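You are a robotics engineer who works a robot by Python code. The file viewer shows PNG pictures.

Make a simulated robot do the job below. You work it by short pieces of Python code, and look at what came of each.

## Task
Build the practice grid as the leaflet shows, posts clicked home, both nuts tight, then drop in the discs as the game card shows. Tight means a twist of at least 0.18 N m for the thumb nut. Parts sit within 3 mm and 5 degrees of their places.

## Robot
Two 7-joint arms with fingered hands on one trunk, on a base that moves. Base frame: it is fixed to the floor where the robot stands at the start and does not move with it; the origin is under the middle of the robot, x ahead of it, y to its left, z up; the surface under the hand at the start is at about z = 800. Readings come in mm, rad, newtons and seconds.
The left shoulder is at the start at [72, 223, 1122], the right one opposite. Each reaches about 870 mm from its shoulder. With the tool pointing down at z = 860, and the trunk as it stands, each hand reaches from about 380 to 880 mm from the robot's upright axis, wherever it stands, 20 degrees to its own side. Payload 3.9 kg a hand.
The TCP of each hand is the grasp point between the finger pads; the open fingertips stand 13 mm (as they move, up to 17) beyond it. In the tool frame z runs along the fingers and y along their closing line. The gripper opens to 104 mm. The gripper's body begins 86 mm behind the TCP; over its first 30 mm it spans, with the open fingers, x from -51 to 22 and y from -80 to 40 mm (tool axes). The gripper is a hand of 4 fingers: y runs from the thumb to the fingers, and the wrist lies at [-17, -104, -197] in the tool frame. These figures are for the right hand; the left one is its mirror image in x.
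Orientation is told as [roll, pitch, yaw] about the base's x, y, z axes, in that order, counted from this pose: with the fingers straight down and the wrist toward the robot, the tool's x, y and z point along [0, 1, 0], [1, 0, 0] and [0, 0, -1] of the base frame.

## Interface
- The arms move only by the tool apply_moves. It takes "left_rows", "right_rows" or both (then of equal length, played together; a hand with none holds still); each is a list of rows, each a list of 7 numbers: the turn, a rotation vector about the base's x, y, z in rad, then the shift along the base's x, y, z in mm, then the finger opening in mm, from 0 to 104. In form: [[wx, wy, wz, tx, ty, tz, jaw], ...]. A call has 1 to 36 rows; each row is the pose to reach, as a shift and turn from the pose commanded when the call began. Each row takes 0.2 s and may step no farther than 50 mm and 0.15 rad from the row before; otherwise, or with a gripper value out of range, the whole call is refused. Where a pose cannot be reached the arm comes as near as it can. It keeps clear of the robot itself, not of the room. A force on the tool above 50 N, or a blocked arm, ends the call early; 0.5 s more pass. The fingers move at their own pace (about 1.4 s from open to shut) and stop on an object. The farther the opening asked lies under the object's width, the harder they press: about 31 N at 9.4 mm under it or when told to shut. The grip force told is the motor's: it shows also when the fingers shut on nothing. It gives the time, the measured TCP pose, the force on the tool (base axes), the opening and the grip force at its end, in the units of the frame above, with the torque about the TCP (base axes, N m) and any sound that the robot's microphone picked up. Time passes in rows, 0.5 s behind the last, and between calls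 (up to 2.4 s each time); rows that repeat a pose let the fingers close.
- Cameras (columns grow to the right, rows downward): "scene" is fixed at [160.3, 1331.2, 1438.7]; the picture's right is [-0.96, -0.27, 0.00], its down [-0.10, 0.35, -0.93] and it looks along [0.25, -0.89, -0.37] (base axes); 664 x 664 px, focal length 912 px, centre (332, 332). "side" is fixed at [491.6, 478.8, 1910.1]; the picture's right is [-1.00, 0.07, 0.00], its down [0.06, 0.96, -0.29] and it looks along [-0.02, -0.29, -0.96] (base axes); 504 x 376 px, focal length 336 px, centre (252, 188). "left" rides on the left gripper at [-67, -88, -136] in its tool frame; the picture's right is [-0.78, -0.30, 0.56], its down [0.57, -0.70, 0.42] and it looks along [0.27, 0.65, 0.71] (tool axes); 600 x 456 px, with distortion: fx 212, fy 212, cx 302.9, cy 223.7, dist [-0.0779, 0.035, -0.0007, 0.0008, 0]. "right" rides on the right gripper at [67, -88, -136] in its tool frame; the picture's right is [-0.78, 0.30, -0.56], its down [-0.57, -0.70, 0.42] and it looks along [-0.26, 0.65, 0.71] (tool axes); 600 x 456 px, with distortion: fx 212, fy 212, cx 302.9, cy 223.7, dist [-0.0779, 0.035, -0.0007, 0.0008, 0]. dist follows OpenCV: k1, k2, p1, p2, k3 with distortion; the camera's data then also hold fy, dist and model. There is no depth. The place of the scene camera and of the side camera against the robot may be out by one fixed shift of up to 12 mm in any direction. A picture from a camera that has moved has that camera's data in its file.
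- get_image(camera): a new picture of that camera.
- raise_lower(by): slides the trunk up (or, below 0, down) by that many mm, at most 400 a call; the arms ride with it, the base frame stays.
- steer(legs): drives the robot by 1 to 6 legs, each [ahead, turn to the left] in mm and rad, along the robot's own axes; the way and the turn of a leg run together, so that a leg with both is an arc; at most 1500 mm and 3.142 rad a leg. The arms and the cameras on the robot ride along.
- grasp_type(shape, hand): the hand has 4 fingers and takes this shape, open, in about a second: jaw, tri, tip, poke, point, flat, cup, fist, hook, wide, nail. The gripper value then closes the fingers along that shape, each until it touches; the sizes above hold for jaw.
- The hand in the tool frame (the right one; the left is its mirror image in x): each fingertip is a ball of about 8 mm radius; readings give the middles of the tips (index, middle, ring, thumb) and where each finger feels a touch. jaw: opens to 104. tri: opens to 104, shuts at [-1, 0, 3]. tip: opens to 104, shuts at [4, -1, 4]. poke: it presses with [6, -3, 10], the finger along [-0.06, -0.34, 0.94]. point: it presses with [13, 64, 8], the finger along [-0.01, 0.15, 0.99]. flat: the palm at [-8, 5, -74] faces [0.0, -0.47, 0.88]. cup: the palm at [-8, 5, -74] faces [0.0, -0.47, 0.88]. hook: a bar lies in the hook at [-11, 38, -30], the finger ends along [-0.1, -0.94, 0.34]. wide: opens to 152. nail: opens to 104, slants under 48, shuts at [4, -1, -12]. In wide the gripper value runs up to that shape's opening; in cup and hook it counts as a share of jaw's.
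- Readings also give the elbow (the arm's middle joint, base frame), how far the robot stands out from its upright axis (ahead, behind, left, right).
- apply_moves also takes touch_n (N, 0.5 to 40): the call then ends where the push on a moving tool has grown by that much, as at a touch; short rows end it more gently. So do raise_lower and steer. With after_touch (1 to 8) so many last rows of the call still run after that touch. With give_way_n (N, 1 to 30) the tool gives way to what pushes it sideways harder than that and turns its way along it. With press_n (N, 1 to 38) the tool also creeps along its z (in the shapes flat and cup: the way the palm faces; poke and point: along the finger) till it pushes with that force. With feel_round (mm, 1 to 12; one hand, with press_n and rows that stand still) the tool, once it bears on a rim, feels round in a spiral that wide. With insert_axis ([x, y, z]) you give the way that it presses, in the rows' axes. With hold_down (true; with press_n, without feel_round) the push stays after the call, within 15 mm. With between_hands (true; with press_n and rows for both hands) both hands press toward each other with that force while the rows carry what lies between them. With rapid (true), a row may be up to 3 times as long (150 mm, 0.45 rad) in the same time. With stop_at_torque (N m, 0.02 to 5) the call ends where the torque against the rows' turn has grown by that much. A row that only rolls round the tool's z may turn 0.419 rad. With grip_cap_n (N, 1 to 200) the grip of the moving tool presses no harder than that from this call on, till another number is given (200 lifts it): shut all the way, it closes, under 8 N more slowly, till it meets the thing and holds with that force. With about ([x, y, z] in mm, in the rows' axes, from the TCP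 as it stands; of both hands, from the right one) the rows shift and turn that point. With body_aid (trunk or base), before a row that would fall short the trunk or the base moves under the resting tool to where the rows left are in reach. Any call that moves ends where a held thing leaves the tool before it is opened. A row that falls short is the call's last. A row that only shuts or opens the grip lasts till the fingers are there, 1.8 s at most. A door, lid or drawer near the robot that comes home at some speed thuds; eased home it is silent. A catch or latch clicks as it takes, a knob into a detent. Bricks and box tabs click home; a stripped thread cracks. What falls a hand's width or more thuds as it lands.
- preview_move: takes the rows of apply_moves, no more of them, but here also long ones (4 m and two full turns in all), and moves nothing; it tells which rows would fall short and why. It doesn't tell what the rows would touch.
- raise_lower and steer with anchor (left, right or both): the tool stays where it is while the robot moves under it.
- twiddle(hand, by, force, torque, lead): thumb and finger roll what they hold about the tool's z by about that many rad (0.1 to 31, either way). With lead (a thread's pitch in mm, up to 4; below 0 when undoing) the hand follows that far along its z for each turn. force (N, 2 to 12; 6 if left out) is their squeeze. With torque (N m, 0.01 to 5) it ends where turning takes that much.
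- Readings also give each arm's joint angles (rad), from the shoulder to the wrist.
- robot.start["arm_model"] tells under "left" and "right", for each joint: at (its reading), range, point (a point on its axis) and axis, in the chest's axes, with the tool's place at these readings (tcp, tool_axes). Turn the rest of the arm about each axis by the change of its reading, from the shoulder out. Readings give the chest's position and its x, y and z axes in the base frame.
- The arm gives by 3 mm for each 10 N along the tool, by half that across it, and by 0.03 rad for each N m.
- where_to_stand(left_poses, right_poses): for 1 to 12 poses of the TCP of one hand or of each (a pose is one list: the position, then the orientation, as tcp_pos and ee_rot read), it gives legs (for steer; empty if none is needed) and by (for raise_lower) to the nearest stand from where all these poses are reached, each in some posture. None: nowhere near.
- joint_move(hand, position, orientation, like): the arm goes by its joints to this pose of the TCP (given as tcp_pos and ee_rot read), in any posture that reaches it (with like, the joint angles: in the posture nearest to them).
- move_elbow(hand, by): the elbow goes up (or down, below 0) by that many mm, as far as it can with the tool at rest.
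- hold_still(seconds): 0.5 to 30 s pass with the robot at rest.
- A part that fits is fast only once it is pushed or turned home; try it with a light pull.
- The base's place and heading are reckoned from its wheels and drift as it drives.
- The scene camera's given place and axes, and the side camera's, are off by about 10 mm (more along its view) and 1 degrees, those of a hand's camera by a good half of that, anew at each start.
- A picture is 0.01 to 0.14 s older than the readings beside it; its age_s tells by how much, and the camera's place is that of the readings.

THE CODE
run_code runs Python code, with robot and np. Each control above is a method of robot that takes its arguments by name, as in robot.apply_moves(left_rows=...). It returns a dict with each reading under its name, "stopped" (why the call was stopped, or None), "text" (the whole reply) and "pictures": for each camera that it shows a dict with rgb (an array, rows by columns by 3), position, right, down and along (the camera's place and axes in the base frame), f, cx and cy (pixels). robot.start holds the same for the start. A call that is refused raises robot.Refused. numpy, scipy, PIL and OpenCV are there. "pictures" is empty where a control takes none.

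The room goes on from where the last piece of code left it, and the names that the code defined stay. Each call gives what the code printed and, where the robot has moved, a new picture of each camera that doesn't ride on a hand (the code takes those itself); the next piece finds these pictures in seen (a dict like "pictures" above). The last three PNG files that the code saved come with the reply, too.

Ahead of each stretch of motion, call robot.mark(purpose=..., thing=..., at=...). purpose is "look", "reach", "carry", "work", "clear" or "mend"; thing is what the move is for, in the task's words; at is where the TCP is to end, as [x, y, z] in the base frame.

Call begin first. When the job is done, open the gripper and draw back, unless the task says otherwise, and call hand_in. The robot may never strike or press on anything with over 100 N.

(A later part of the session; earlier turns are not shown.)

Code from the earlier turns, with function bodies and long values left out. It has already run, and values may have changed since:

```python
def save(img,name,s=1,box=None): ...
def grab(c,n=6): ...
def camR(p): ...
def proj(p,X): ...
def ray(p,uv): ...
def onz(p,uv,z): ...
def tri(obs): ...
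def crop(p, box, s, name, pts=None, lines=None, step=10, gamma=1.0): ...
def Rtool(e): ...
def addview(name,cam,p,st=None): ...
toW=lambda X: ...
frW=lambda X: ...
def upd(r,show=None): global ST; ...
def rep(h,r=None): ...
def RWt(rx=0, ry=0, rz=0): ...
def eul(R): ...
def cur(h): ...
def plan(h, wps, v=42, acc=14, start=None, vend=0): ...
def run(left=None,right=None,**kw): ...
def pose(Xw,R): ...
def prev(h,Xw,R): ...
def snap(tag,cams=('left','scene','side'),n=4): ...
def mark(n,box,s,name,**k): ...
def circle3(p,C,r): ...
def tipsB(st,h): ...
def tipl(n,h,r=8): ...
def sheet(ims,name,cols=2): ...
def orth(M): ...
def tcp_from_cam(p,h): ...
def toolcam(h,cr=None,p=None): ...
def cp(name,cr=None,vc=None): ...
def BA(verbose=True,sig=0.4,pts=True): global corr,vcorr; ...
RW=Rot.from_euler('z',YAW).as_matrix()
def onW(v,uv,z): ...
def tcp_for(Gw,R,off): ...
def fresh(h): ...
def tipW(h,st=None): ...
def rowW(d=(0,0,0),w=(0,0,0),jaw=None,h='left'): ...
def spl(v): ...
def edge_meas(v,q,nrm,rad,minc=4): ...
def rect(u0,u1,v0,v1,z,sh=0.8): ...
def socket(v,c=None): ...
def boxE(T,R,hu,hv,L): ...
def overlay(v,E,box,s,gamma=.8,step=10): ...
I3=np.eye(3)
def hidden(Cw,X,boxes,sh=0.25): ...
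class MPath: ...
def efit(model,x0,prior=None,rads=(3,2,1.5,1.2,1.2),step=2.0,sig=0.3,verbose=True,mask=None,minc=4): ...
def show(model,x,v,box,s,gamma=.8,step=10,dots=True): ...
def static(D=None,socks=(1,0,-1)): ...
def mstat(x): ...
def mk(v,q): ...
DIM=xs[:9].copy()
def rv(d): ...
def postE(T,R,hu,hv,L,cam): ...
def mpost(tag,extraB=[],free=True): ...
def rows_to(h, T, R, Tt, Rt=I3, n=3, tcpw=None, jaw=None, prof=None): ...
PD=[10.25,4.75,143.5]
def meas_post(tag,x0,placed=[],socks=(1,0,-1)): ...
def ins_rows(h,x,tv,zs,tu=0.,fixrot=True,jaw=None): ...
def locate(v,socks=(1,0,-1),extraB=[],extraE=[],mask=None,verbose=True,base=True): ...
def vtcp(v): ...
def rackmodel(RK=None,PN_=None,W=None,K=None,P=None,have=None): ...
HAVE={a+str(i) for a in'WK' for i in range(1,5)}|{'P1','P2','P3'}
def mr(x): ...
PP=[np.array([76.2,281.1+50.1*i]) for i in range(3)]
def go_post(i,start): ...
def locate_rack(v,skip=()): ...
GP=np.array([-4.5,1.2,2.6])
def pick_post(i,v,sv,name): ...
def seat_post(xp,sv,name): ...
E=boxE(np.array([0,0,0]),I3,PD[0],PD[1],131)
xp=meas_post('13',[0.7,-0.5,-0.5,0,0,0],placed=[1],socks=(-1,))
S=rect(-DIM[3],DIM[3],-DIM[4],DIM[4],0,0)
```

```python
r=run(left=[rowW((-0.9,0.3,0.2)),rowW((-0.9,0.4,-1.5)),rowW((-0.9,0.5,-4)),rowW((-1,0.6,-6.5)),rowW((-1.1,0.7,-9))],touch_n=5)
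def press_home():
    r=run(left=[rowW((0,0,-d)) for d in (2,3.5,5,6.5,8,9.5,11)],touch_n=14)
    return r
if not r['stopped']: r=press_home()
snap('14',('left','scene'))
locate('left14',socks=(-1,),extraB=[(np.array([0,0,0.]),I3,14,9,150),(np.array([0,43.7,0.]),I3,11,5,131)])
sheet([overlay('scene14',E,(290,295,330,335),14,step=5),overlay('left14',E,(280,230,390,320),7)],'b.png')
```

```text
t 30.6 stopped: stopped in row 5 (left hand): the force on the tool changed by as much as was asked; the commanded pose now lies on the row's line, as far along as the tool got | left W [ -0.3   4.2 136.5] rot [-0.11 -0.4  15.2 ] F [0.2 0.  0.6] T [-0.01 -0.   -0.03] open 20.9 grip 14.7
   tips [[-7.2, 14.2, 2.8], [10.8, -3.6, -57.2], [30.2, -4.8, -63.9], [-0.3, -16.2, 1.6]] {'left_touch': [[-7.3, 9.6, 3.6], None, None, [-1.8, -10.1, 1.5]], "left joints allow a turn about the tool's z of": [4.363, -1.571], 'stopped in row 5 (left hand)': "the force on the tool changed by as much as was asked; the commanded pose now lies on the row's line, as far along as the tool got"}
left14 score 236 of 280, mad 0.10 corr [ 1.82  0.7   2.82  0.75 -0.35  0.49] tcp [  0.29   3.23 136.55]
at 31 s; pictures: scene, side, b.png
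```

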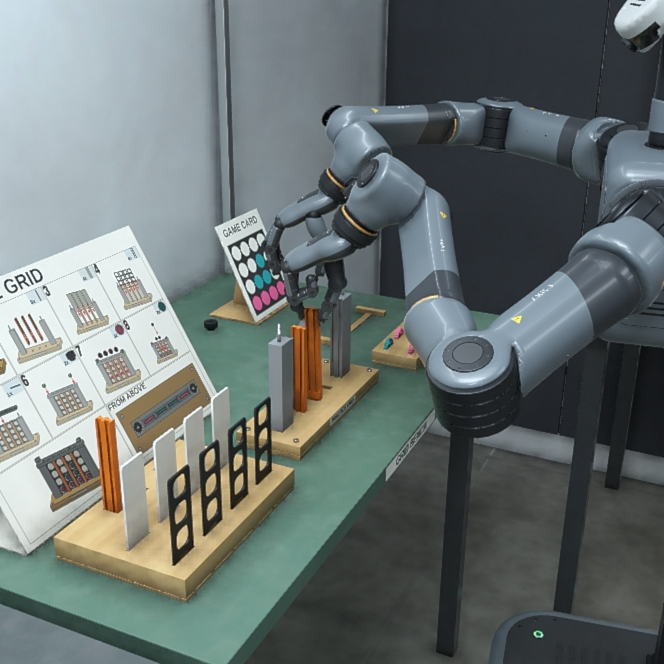

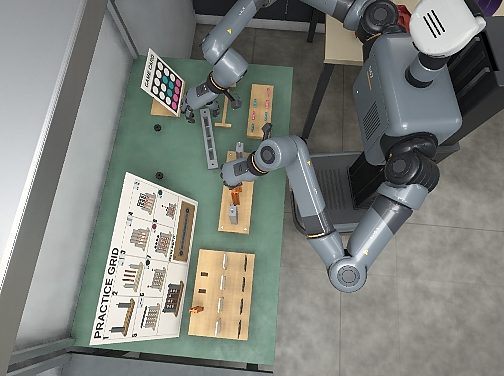

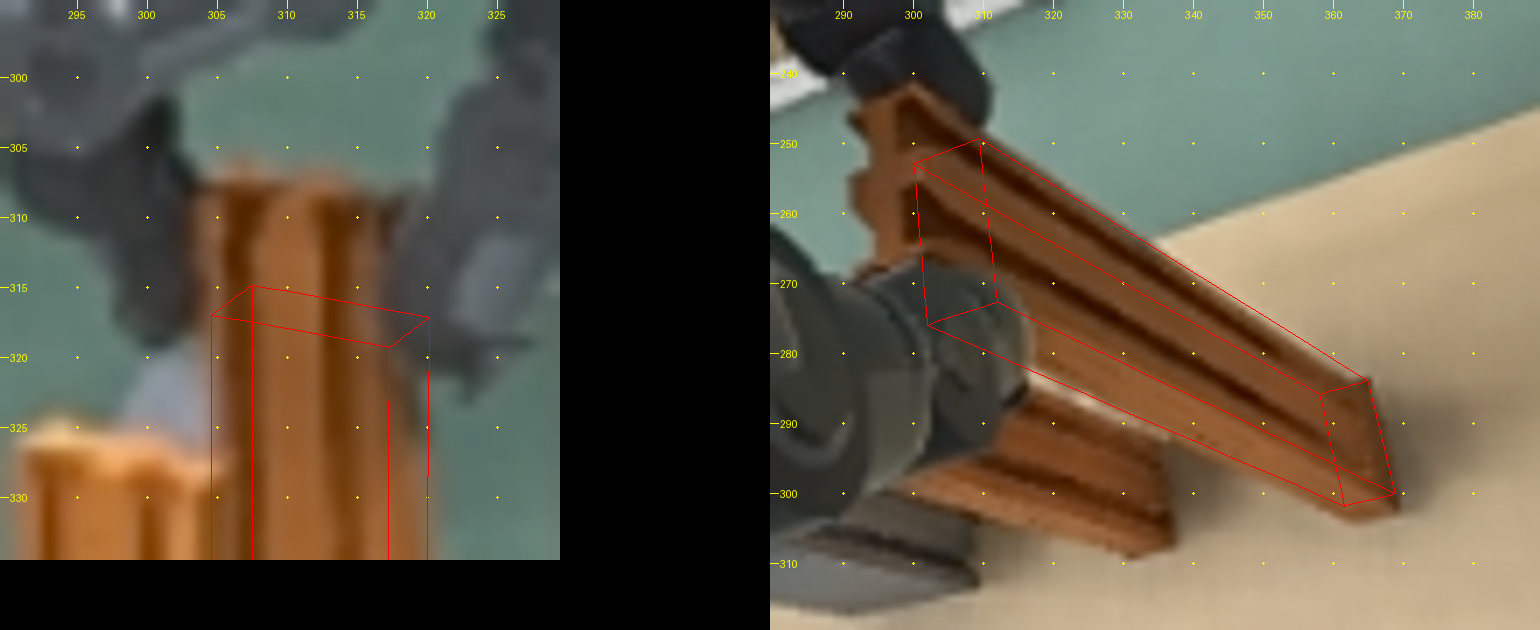

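```python
xp=meas_post('14',[-3,0,0.3,0,1.8,0],placed=[1],socks=(-1,))
sheet([crop(cp('left14'),(350,275,380,310),20,None,step=5,gamma=.7),overlay('left14',S,(350,275,380,310),20,step=5),crop(cp('scene14'),(297,380,327,410),20,None,step=5,gamma=.7),overlay('scene14',S,(297,380,327,410),20,step=5)],'b.png')
```

```text
left14 score 236 of 280, mad 0.10 corr [ 1.82  0.7   2.82  0.75 -0.35  0.49] tcp [  0.29   3.23 136.55]
left14 n 80 mad 0.07 {}
scene14 n 46 mad 0.11 {}
post [ -3.56  -0.74  -0.15  -0.12   2.01   0.57  10.25   4.77 143.5 ] sd [0.1  0.13 0.37 0.11 0.09 0.39]
at 31 s; pictures: a.png, b.png
```

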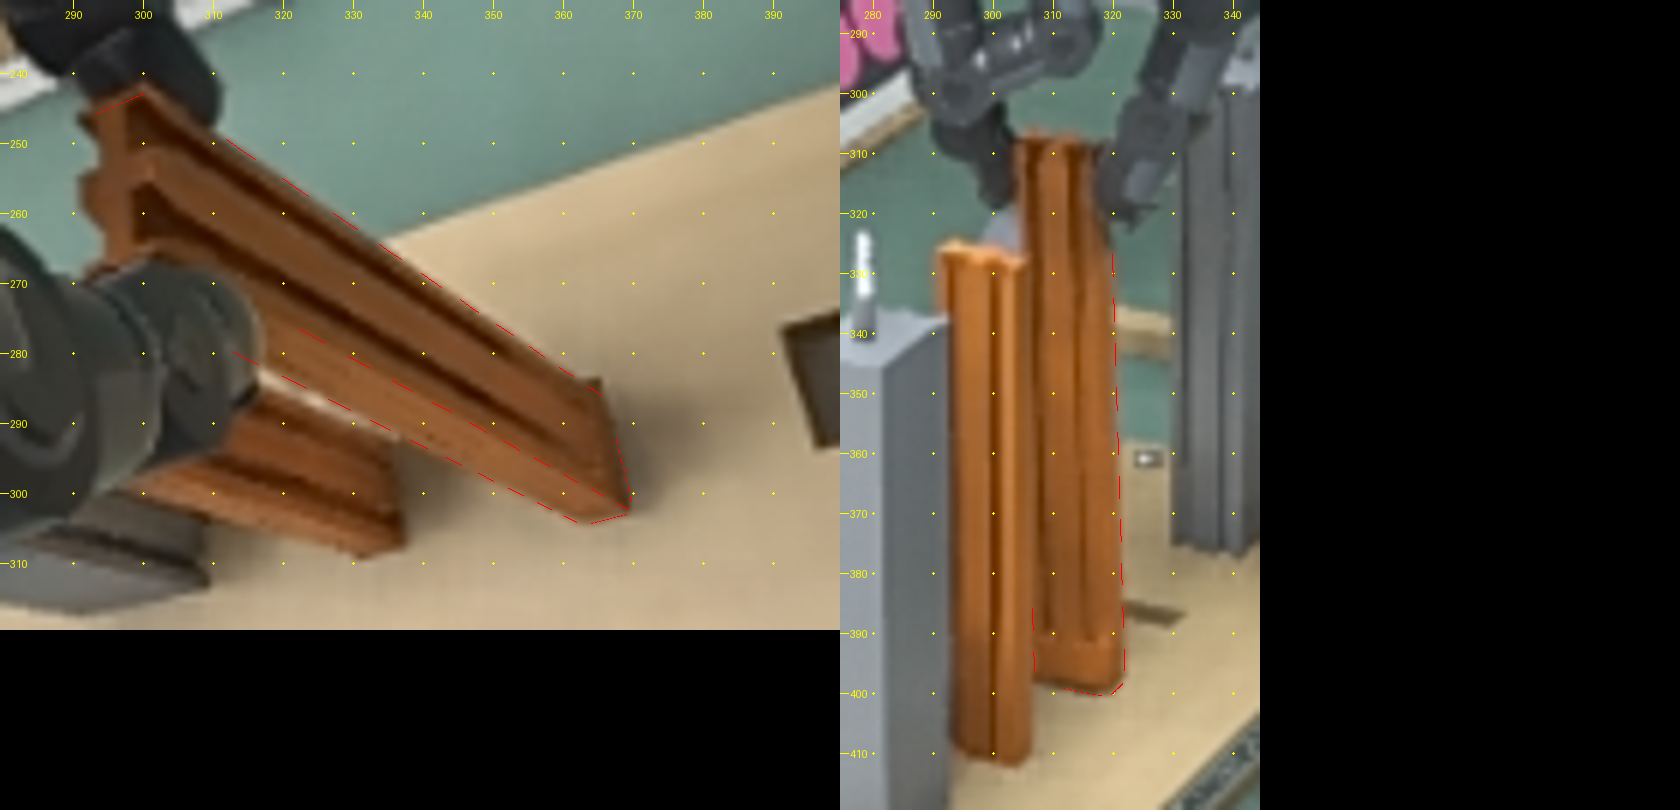

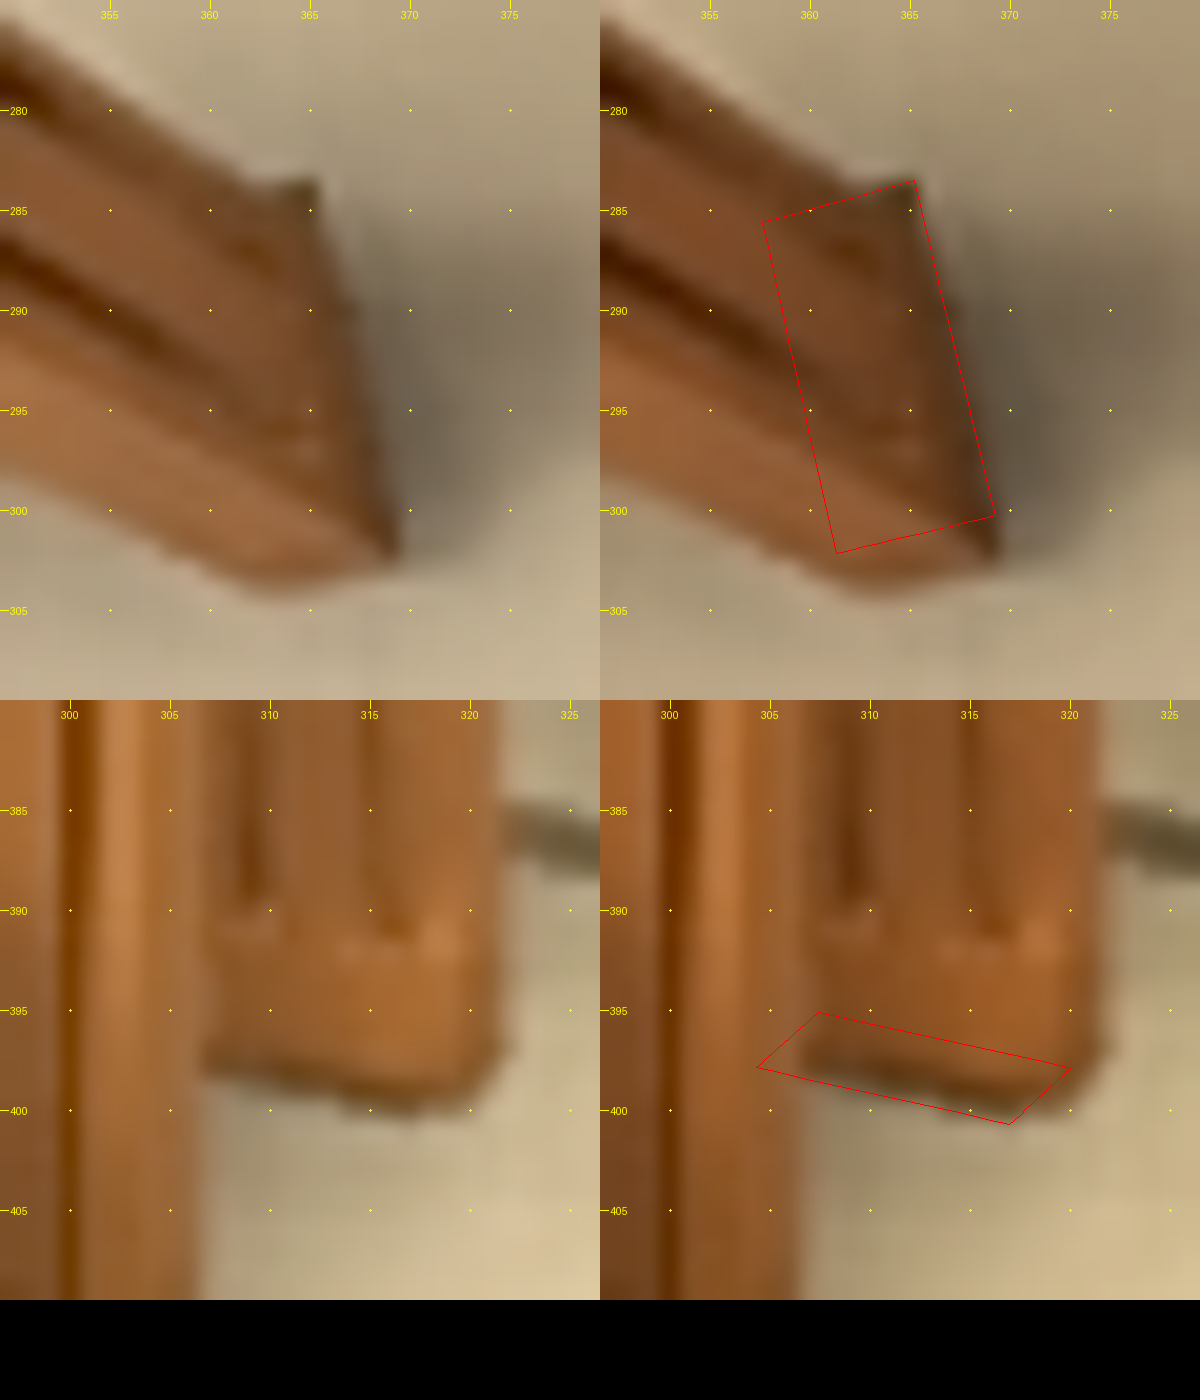

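```python
robot.mark(purpose='mend',thing='second orange post',at=frW((0,3.5,138.5)).tolist())
r=run(left=[rowW((0,0,2))]+rows_to('left',xp[:3],rv(xp[3:6]),(0,0,2.2),n=2,prof=[1,1])+rows_to('left',xp[:3],rv(xp[3:6]),(0,0,2.2),n=1))
snap('15',('left','scene'))
xp=meas_post('15',[0,0,2.2,0,0,0],placed=[1],socks=(-1,))
```

```text
t 31.6 stopped: None | left W [ -1.    3.3 137.4] rot [-0.63 -2.35 14.79] F [-0.3 -0.   0.9] T [ 0.04 -0.   -0.03] open 20.9 grip 15.3
   tips [[-7.2, 14.2, 2.8], [10.8, -3.6, -57.2], [30.2, -4.8, -63.9], [0.5, -15.4, 2.2]] {'left_touch': [[-7.9, 10.2, 3.2], None, None, [-2.3, -9.8, 1.9]], "left joints allow a turn about the tool's z of": [4.363, -1.571]}
left15 score 265 of 315, mad 0.09 corr [ 0.96  0.39  3.57  0.41  0.08 -0.35] tcp [ -1.31   2.67 137.44]
left15 n 89 mad 0.07 {4: -1.0}
scene15 n 43 mad 0.06 {6: 0.9, 9: -0.5}
post [ -0.07  -2.05   2.05  -0.64   0.01   0.3   10.26   4.76 143.5 ] sd [0.11 0.12 0.25 0.1  0.09 0.38]
at 32 s; pictures: scene, side, a.png
```

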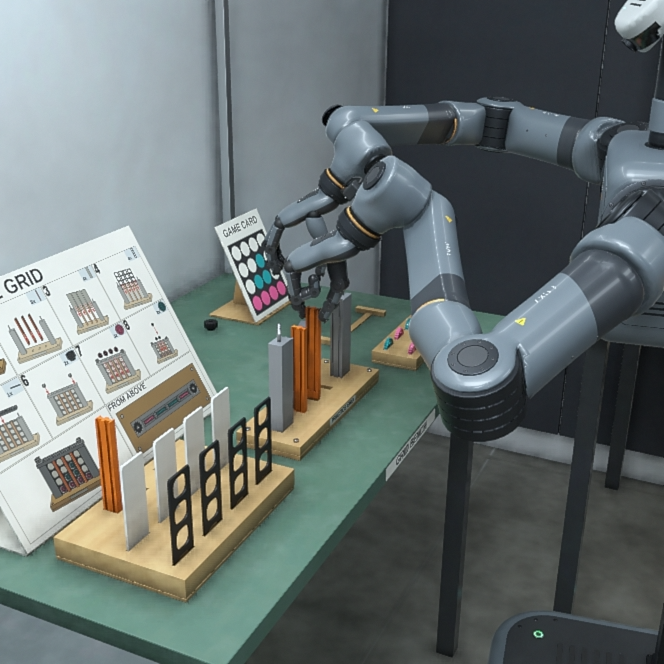

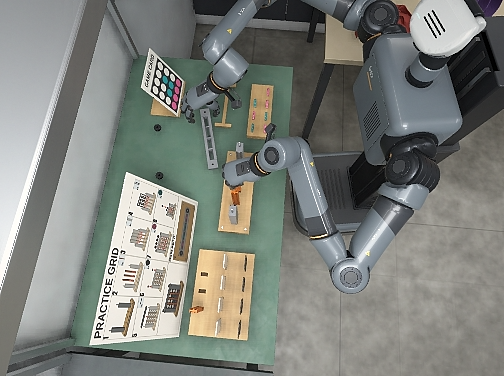

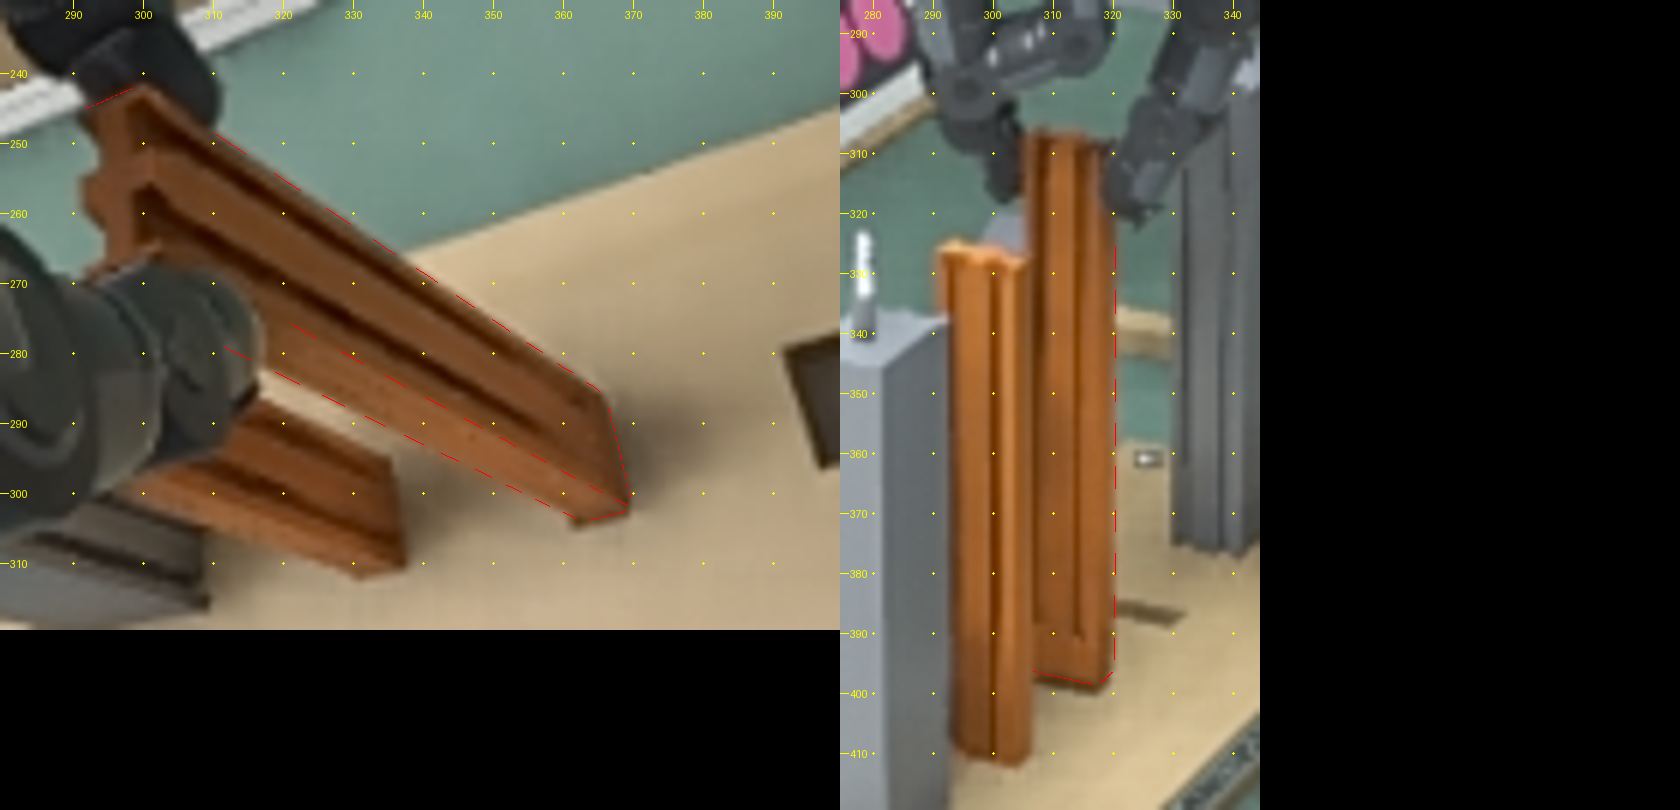

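```python
r=run(left=rows_to('left',xp[:3],I3,(0,0,1.2),n=2))
snap('16',('left','scene'))
xp=meas_post('16',[0,0,1.2,-0.6,0,0],placed=[1],socks=(-1,))
```

```text
t 32.5 stopped: None | left W [ -0.6   6.  136.3] rot [-0.74 -2.41 14.79] F [0.6 0.3 1.2] T [-0.    0.01  0.01] open 20.2 grip 15.1
   tips [[-7.2, 14.2, 2.8], [10.8, -3.6, -57.2], [30.2, -4.8, -63.9], [0.5, -15.4, 2.2]] {'left_touch': [[-7.4, 10.3, 2.5], None, None, [-1.1, -9.8, 2.0]], "left joints allow a turn about the tool's z of": [4.363, -1.571]}
left16 score 251 of 314, mad 0.11 corr [ 1.27  1.98  2.31  0.2  -0.35  0.44] tcp [ -0.55   5.16 136.9 ]
left16 n 85 mad 0.07 {3: 0.4}
scene16 n 41 mad 0.16 {9: 1.0}
post [  3.07   0.41  -0.03  -0.67  -1.16  -0.77  10.25   4.77 143.5 ] sd [0.12 0.14 0.26 0.11 0.09 0.41]
at 32 s; pictures: scene, side, a.png
```

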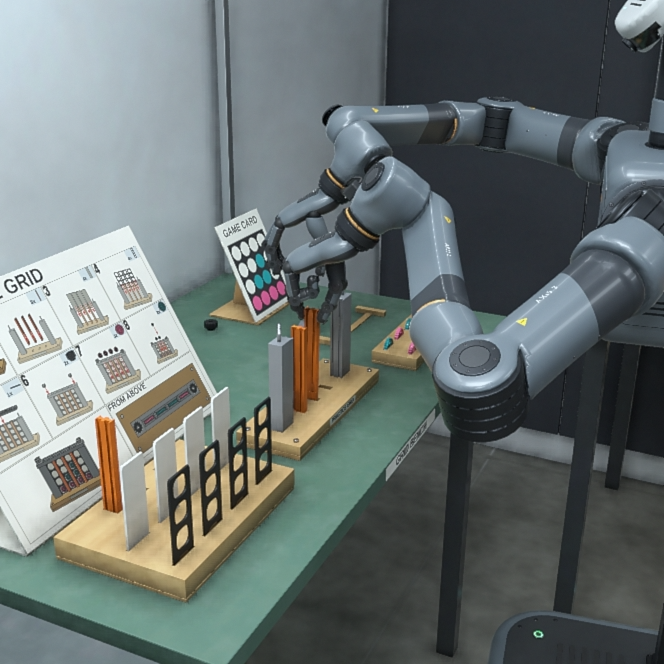

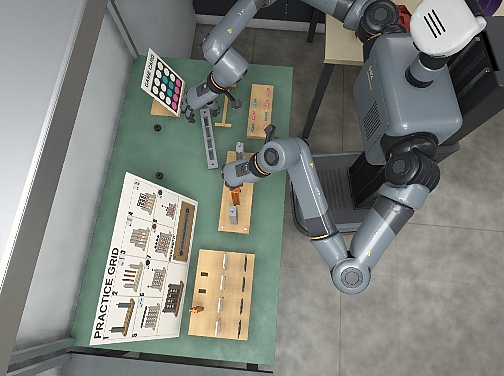

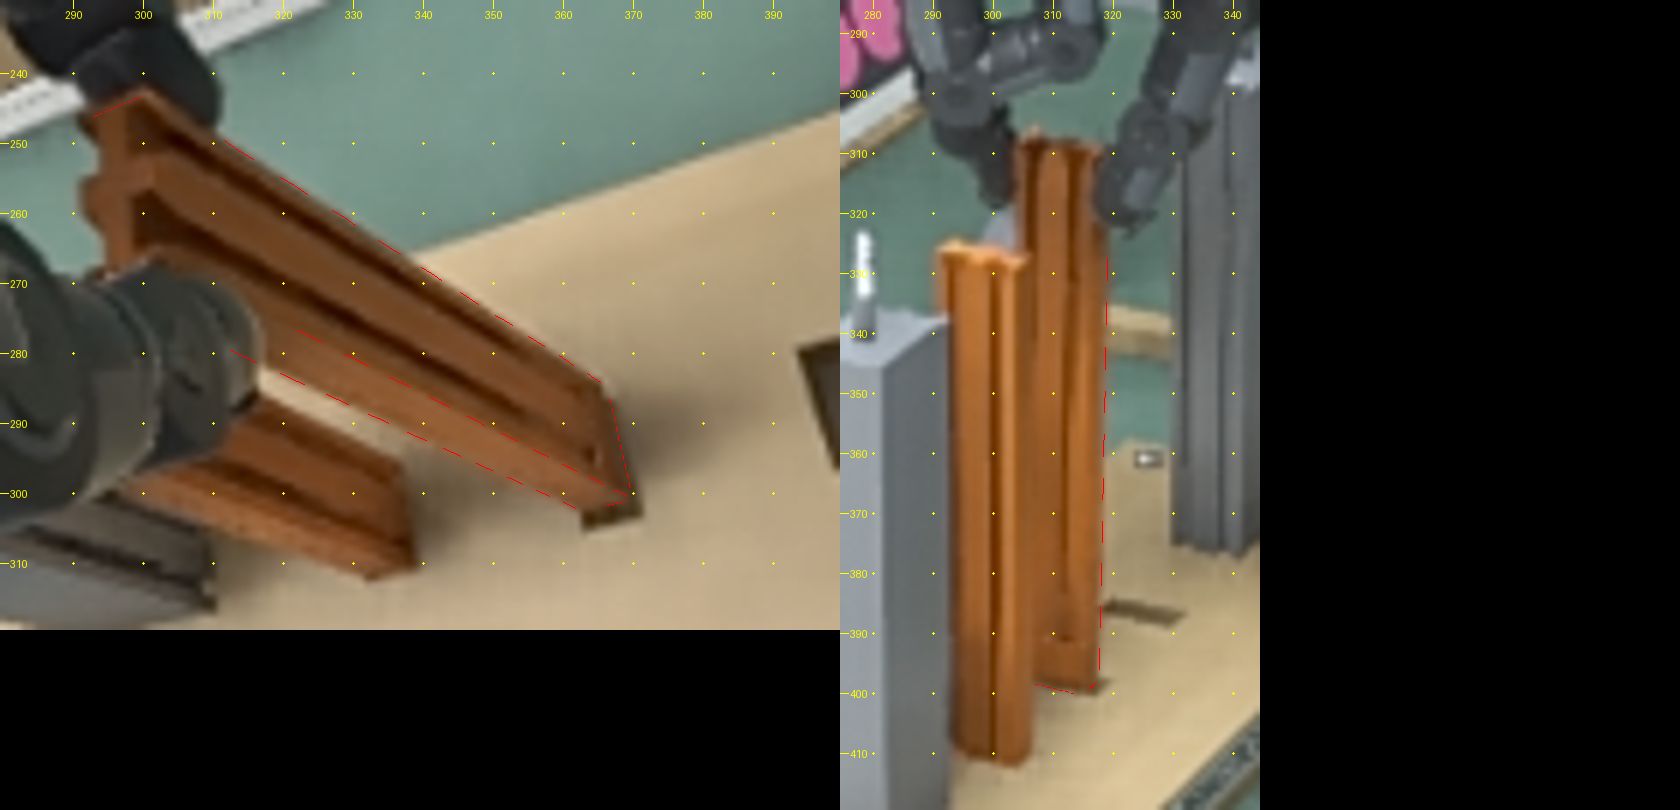

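```python
r=run(left=[rowW((-0.5,0,1.4)),rowW((-2.7,-0.3,1.4)),rowW((-2.7,-0.3,1.4))])
snap('17',('left','scene'))
xp=meas_post('17',[0.3,0,1.2,-0.6,-1,0],placed=[1],socks=(-1,))
def footzoom(tag,sv,name='b.png'):
    S=rect(-DIM[3],DIM[3],sv-DIM[4],sv+DIM[4],0,0); ims=[]
    for c in('left','scene'):
        q=proj(cp(c+tag),frW((0,sv,2)))[0].round(); b=(q[0]-15,q[1]-16,q[0]+15,q[1]+14)
        ims+=[crop(cp(c+tag),b,18,None,step=5,gamma=.7),overlay(c+tag,S,b,18,step=5)]
    sheet(ims,name)
footzoom('17',0)
```

```text
t 33.2 stopped: None | left W [ -3.2   5.5 138.6] rot [-0.69 -2.29 14.74] F [ 0.7 -1.  -0.7] T [-0.02  0.01 -0.01] open 20.2 grip 15.3
   tips [[-7.2, 14.2, 2.8], [10.8, -3.6, -57.2], [30.2, -4.8, -63.9], [0.5, -15.4, 2.2]] {'left_touch': [[-7.0, 10.6, 2.3], None, None, [-1.1, -9.8, 2.0]], "left joints allow a turn about the tool's z of": [4.363, -1.571]}
left17 score 254 of 311, mad 0.10 corr [1.26 2.49 0.98 1.44 0.09 1.01] tcp [ -4.29   4.97 138.34]
left17 n 83 mad 0.16 {0: -0.9}
scene17 n 42 mad 0.09 {}
post [ -0.64   1.27   0.21   0.08  -0.97   9.37  10.28   4.85 143.5 ] sd [0.12 0.14 0.23 0.11 0.1  0.37]
at 33 s; pictures: scene, side, a.png, b.png
```

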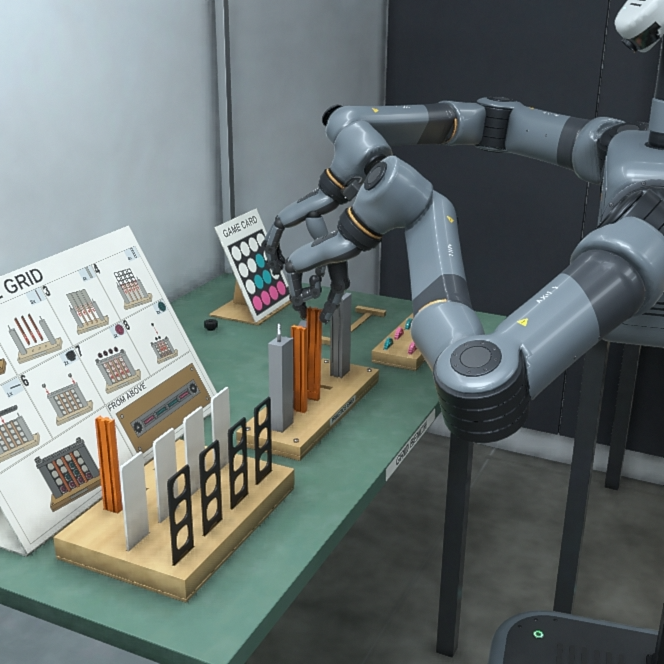

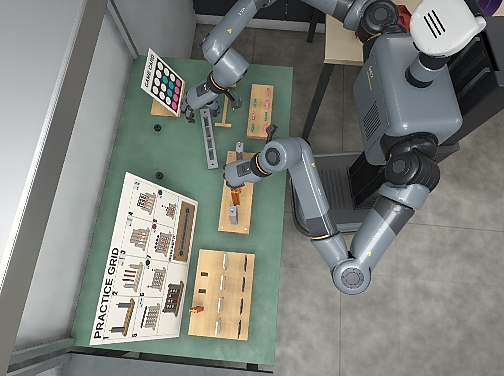

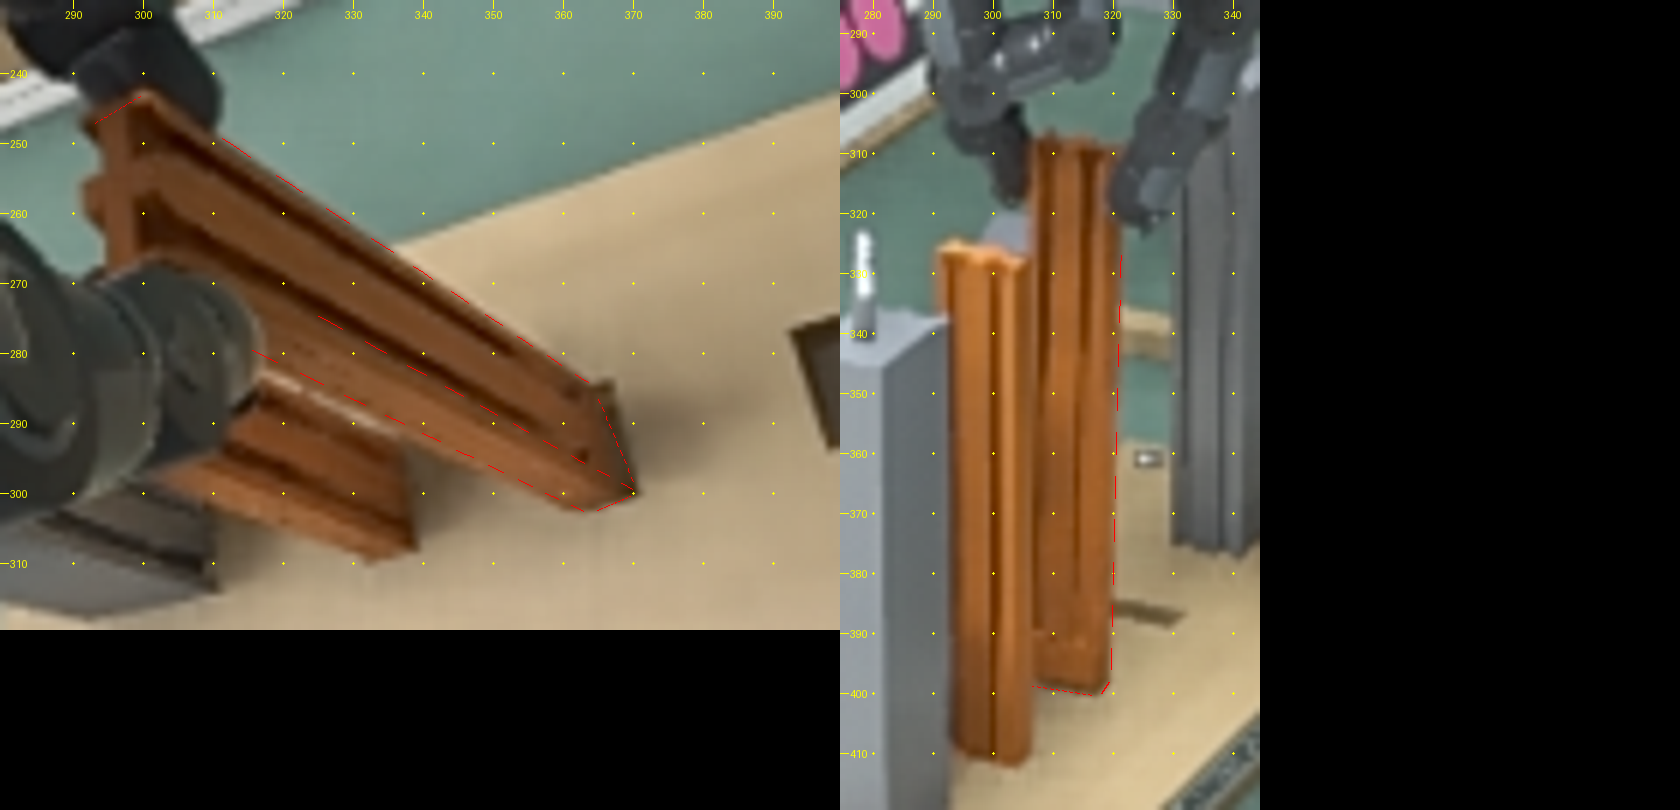

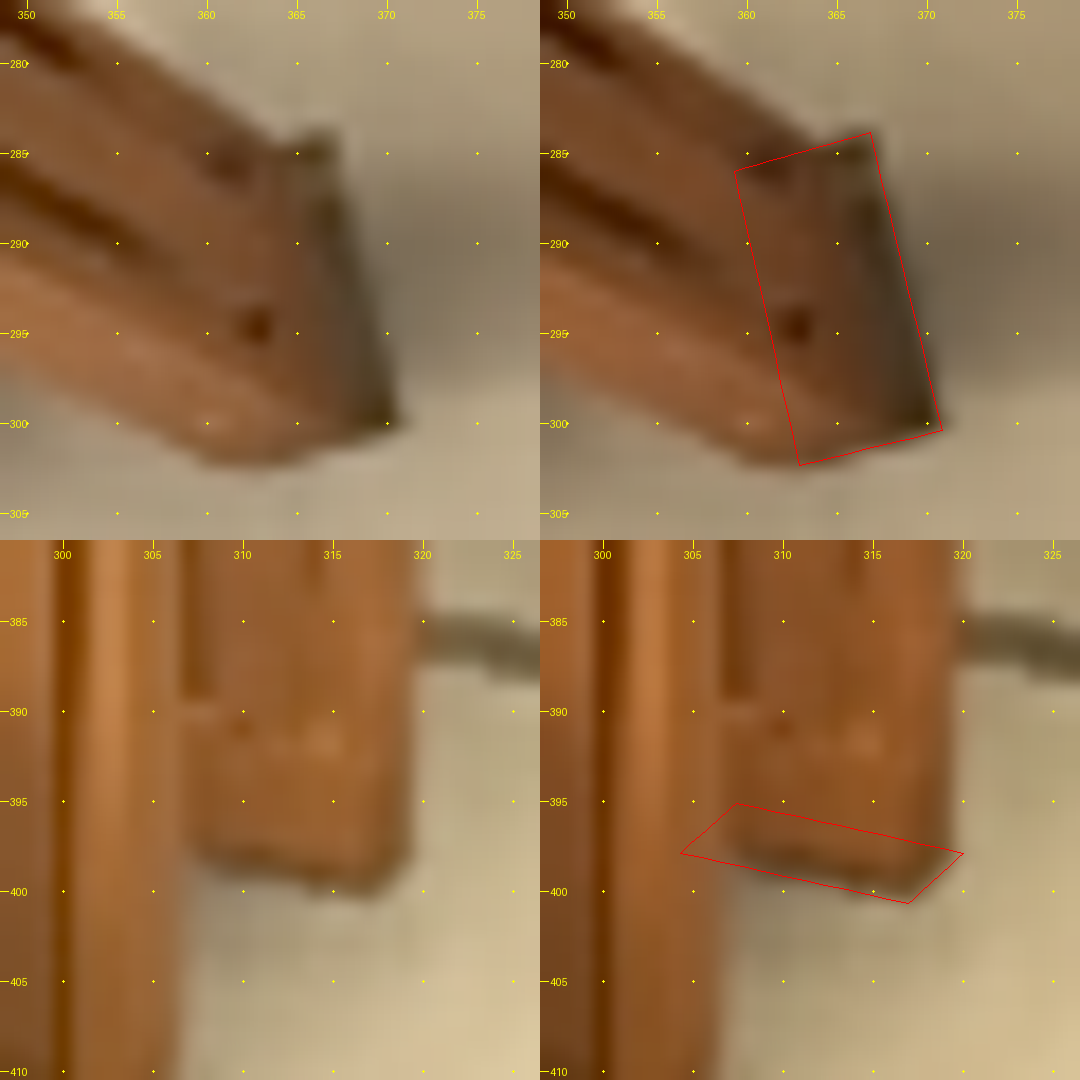

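```python
r=upd(robot.hold_still(seconds=0.6),'left')
snap('18',('left','scene'))
sheet([crop(cp('left'+t),(345,275,380,310),11,None,step=5,gamma=.7) for t in('12','13','14','15','16','17','18')],'a.png',4)
sheet([crop(cp('left'+t),(280,228,325,295),8,None,step=5,gamma=.6) for t in('12','13','14','15','16','17','18')],'c.png',4)
sheet([crop(cp('scene'+t),(295,295,335,410),6,None,step=10,gamma=.7) for t in('12','13','14','15','16','17','18')],'b.png',7)
```

```text
t 33.8 stopped: None | left W [ -2.8   5.7 138.9] rot [-0.69 -2.29 14.74] F [0.5 0.3 0.5] T [0.02 0.01 0.  ] open 20.2 grip 15.2
   tips [[-7.2, 14.2, 2.8], [10.8, -3.6, -57.2], [30.2, -4.8, -63.9], [0.5, -15.4, 2.2]] {'left_mean force': [-0.13, -0.18, -0.24], 'left_touch': [[-7.0, 9.7, 3.7], None, None, [-0.7, -9.9, 1.8]], 'right_mean force': [-0.04, 0.25, -0.01]}
at 34 s; pictures: scene, side, a.png, c.png, b.png
```

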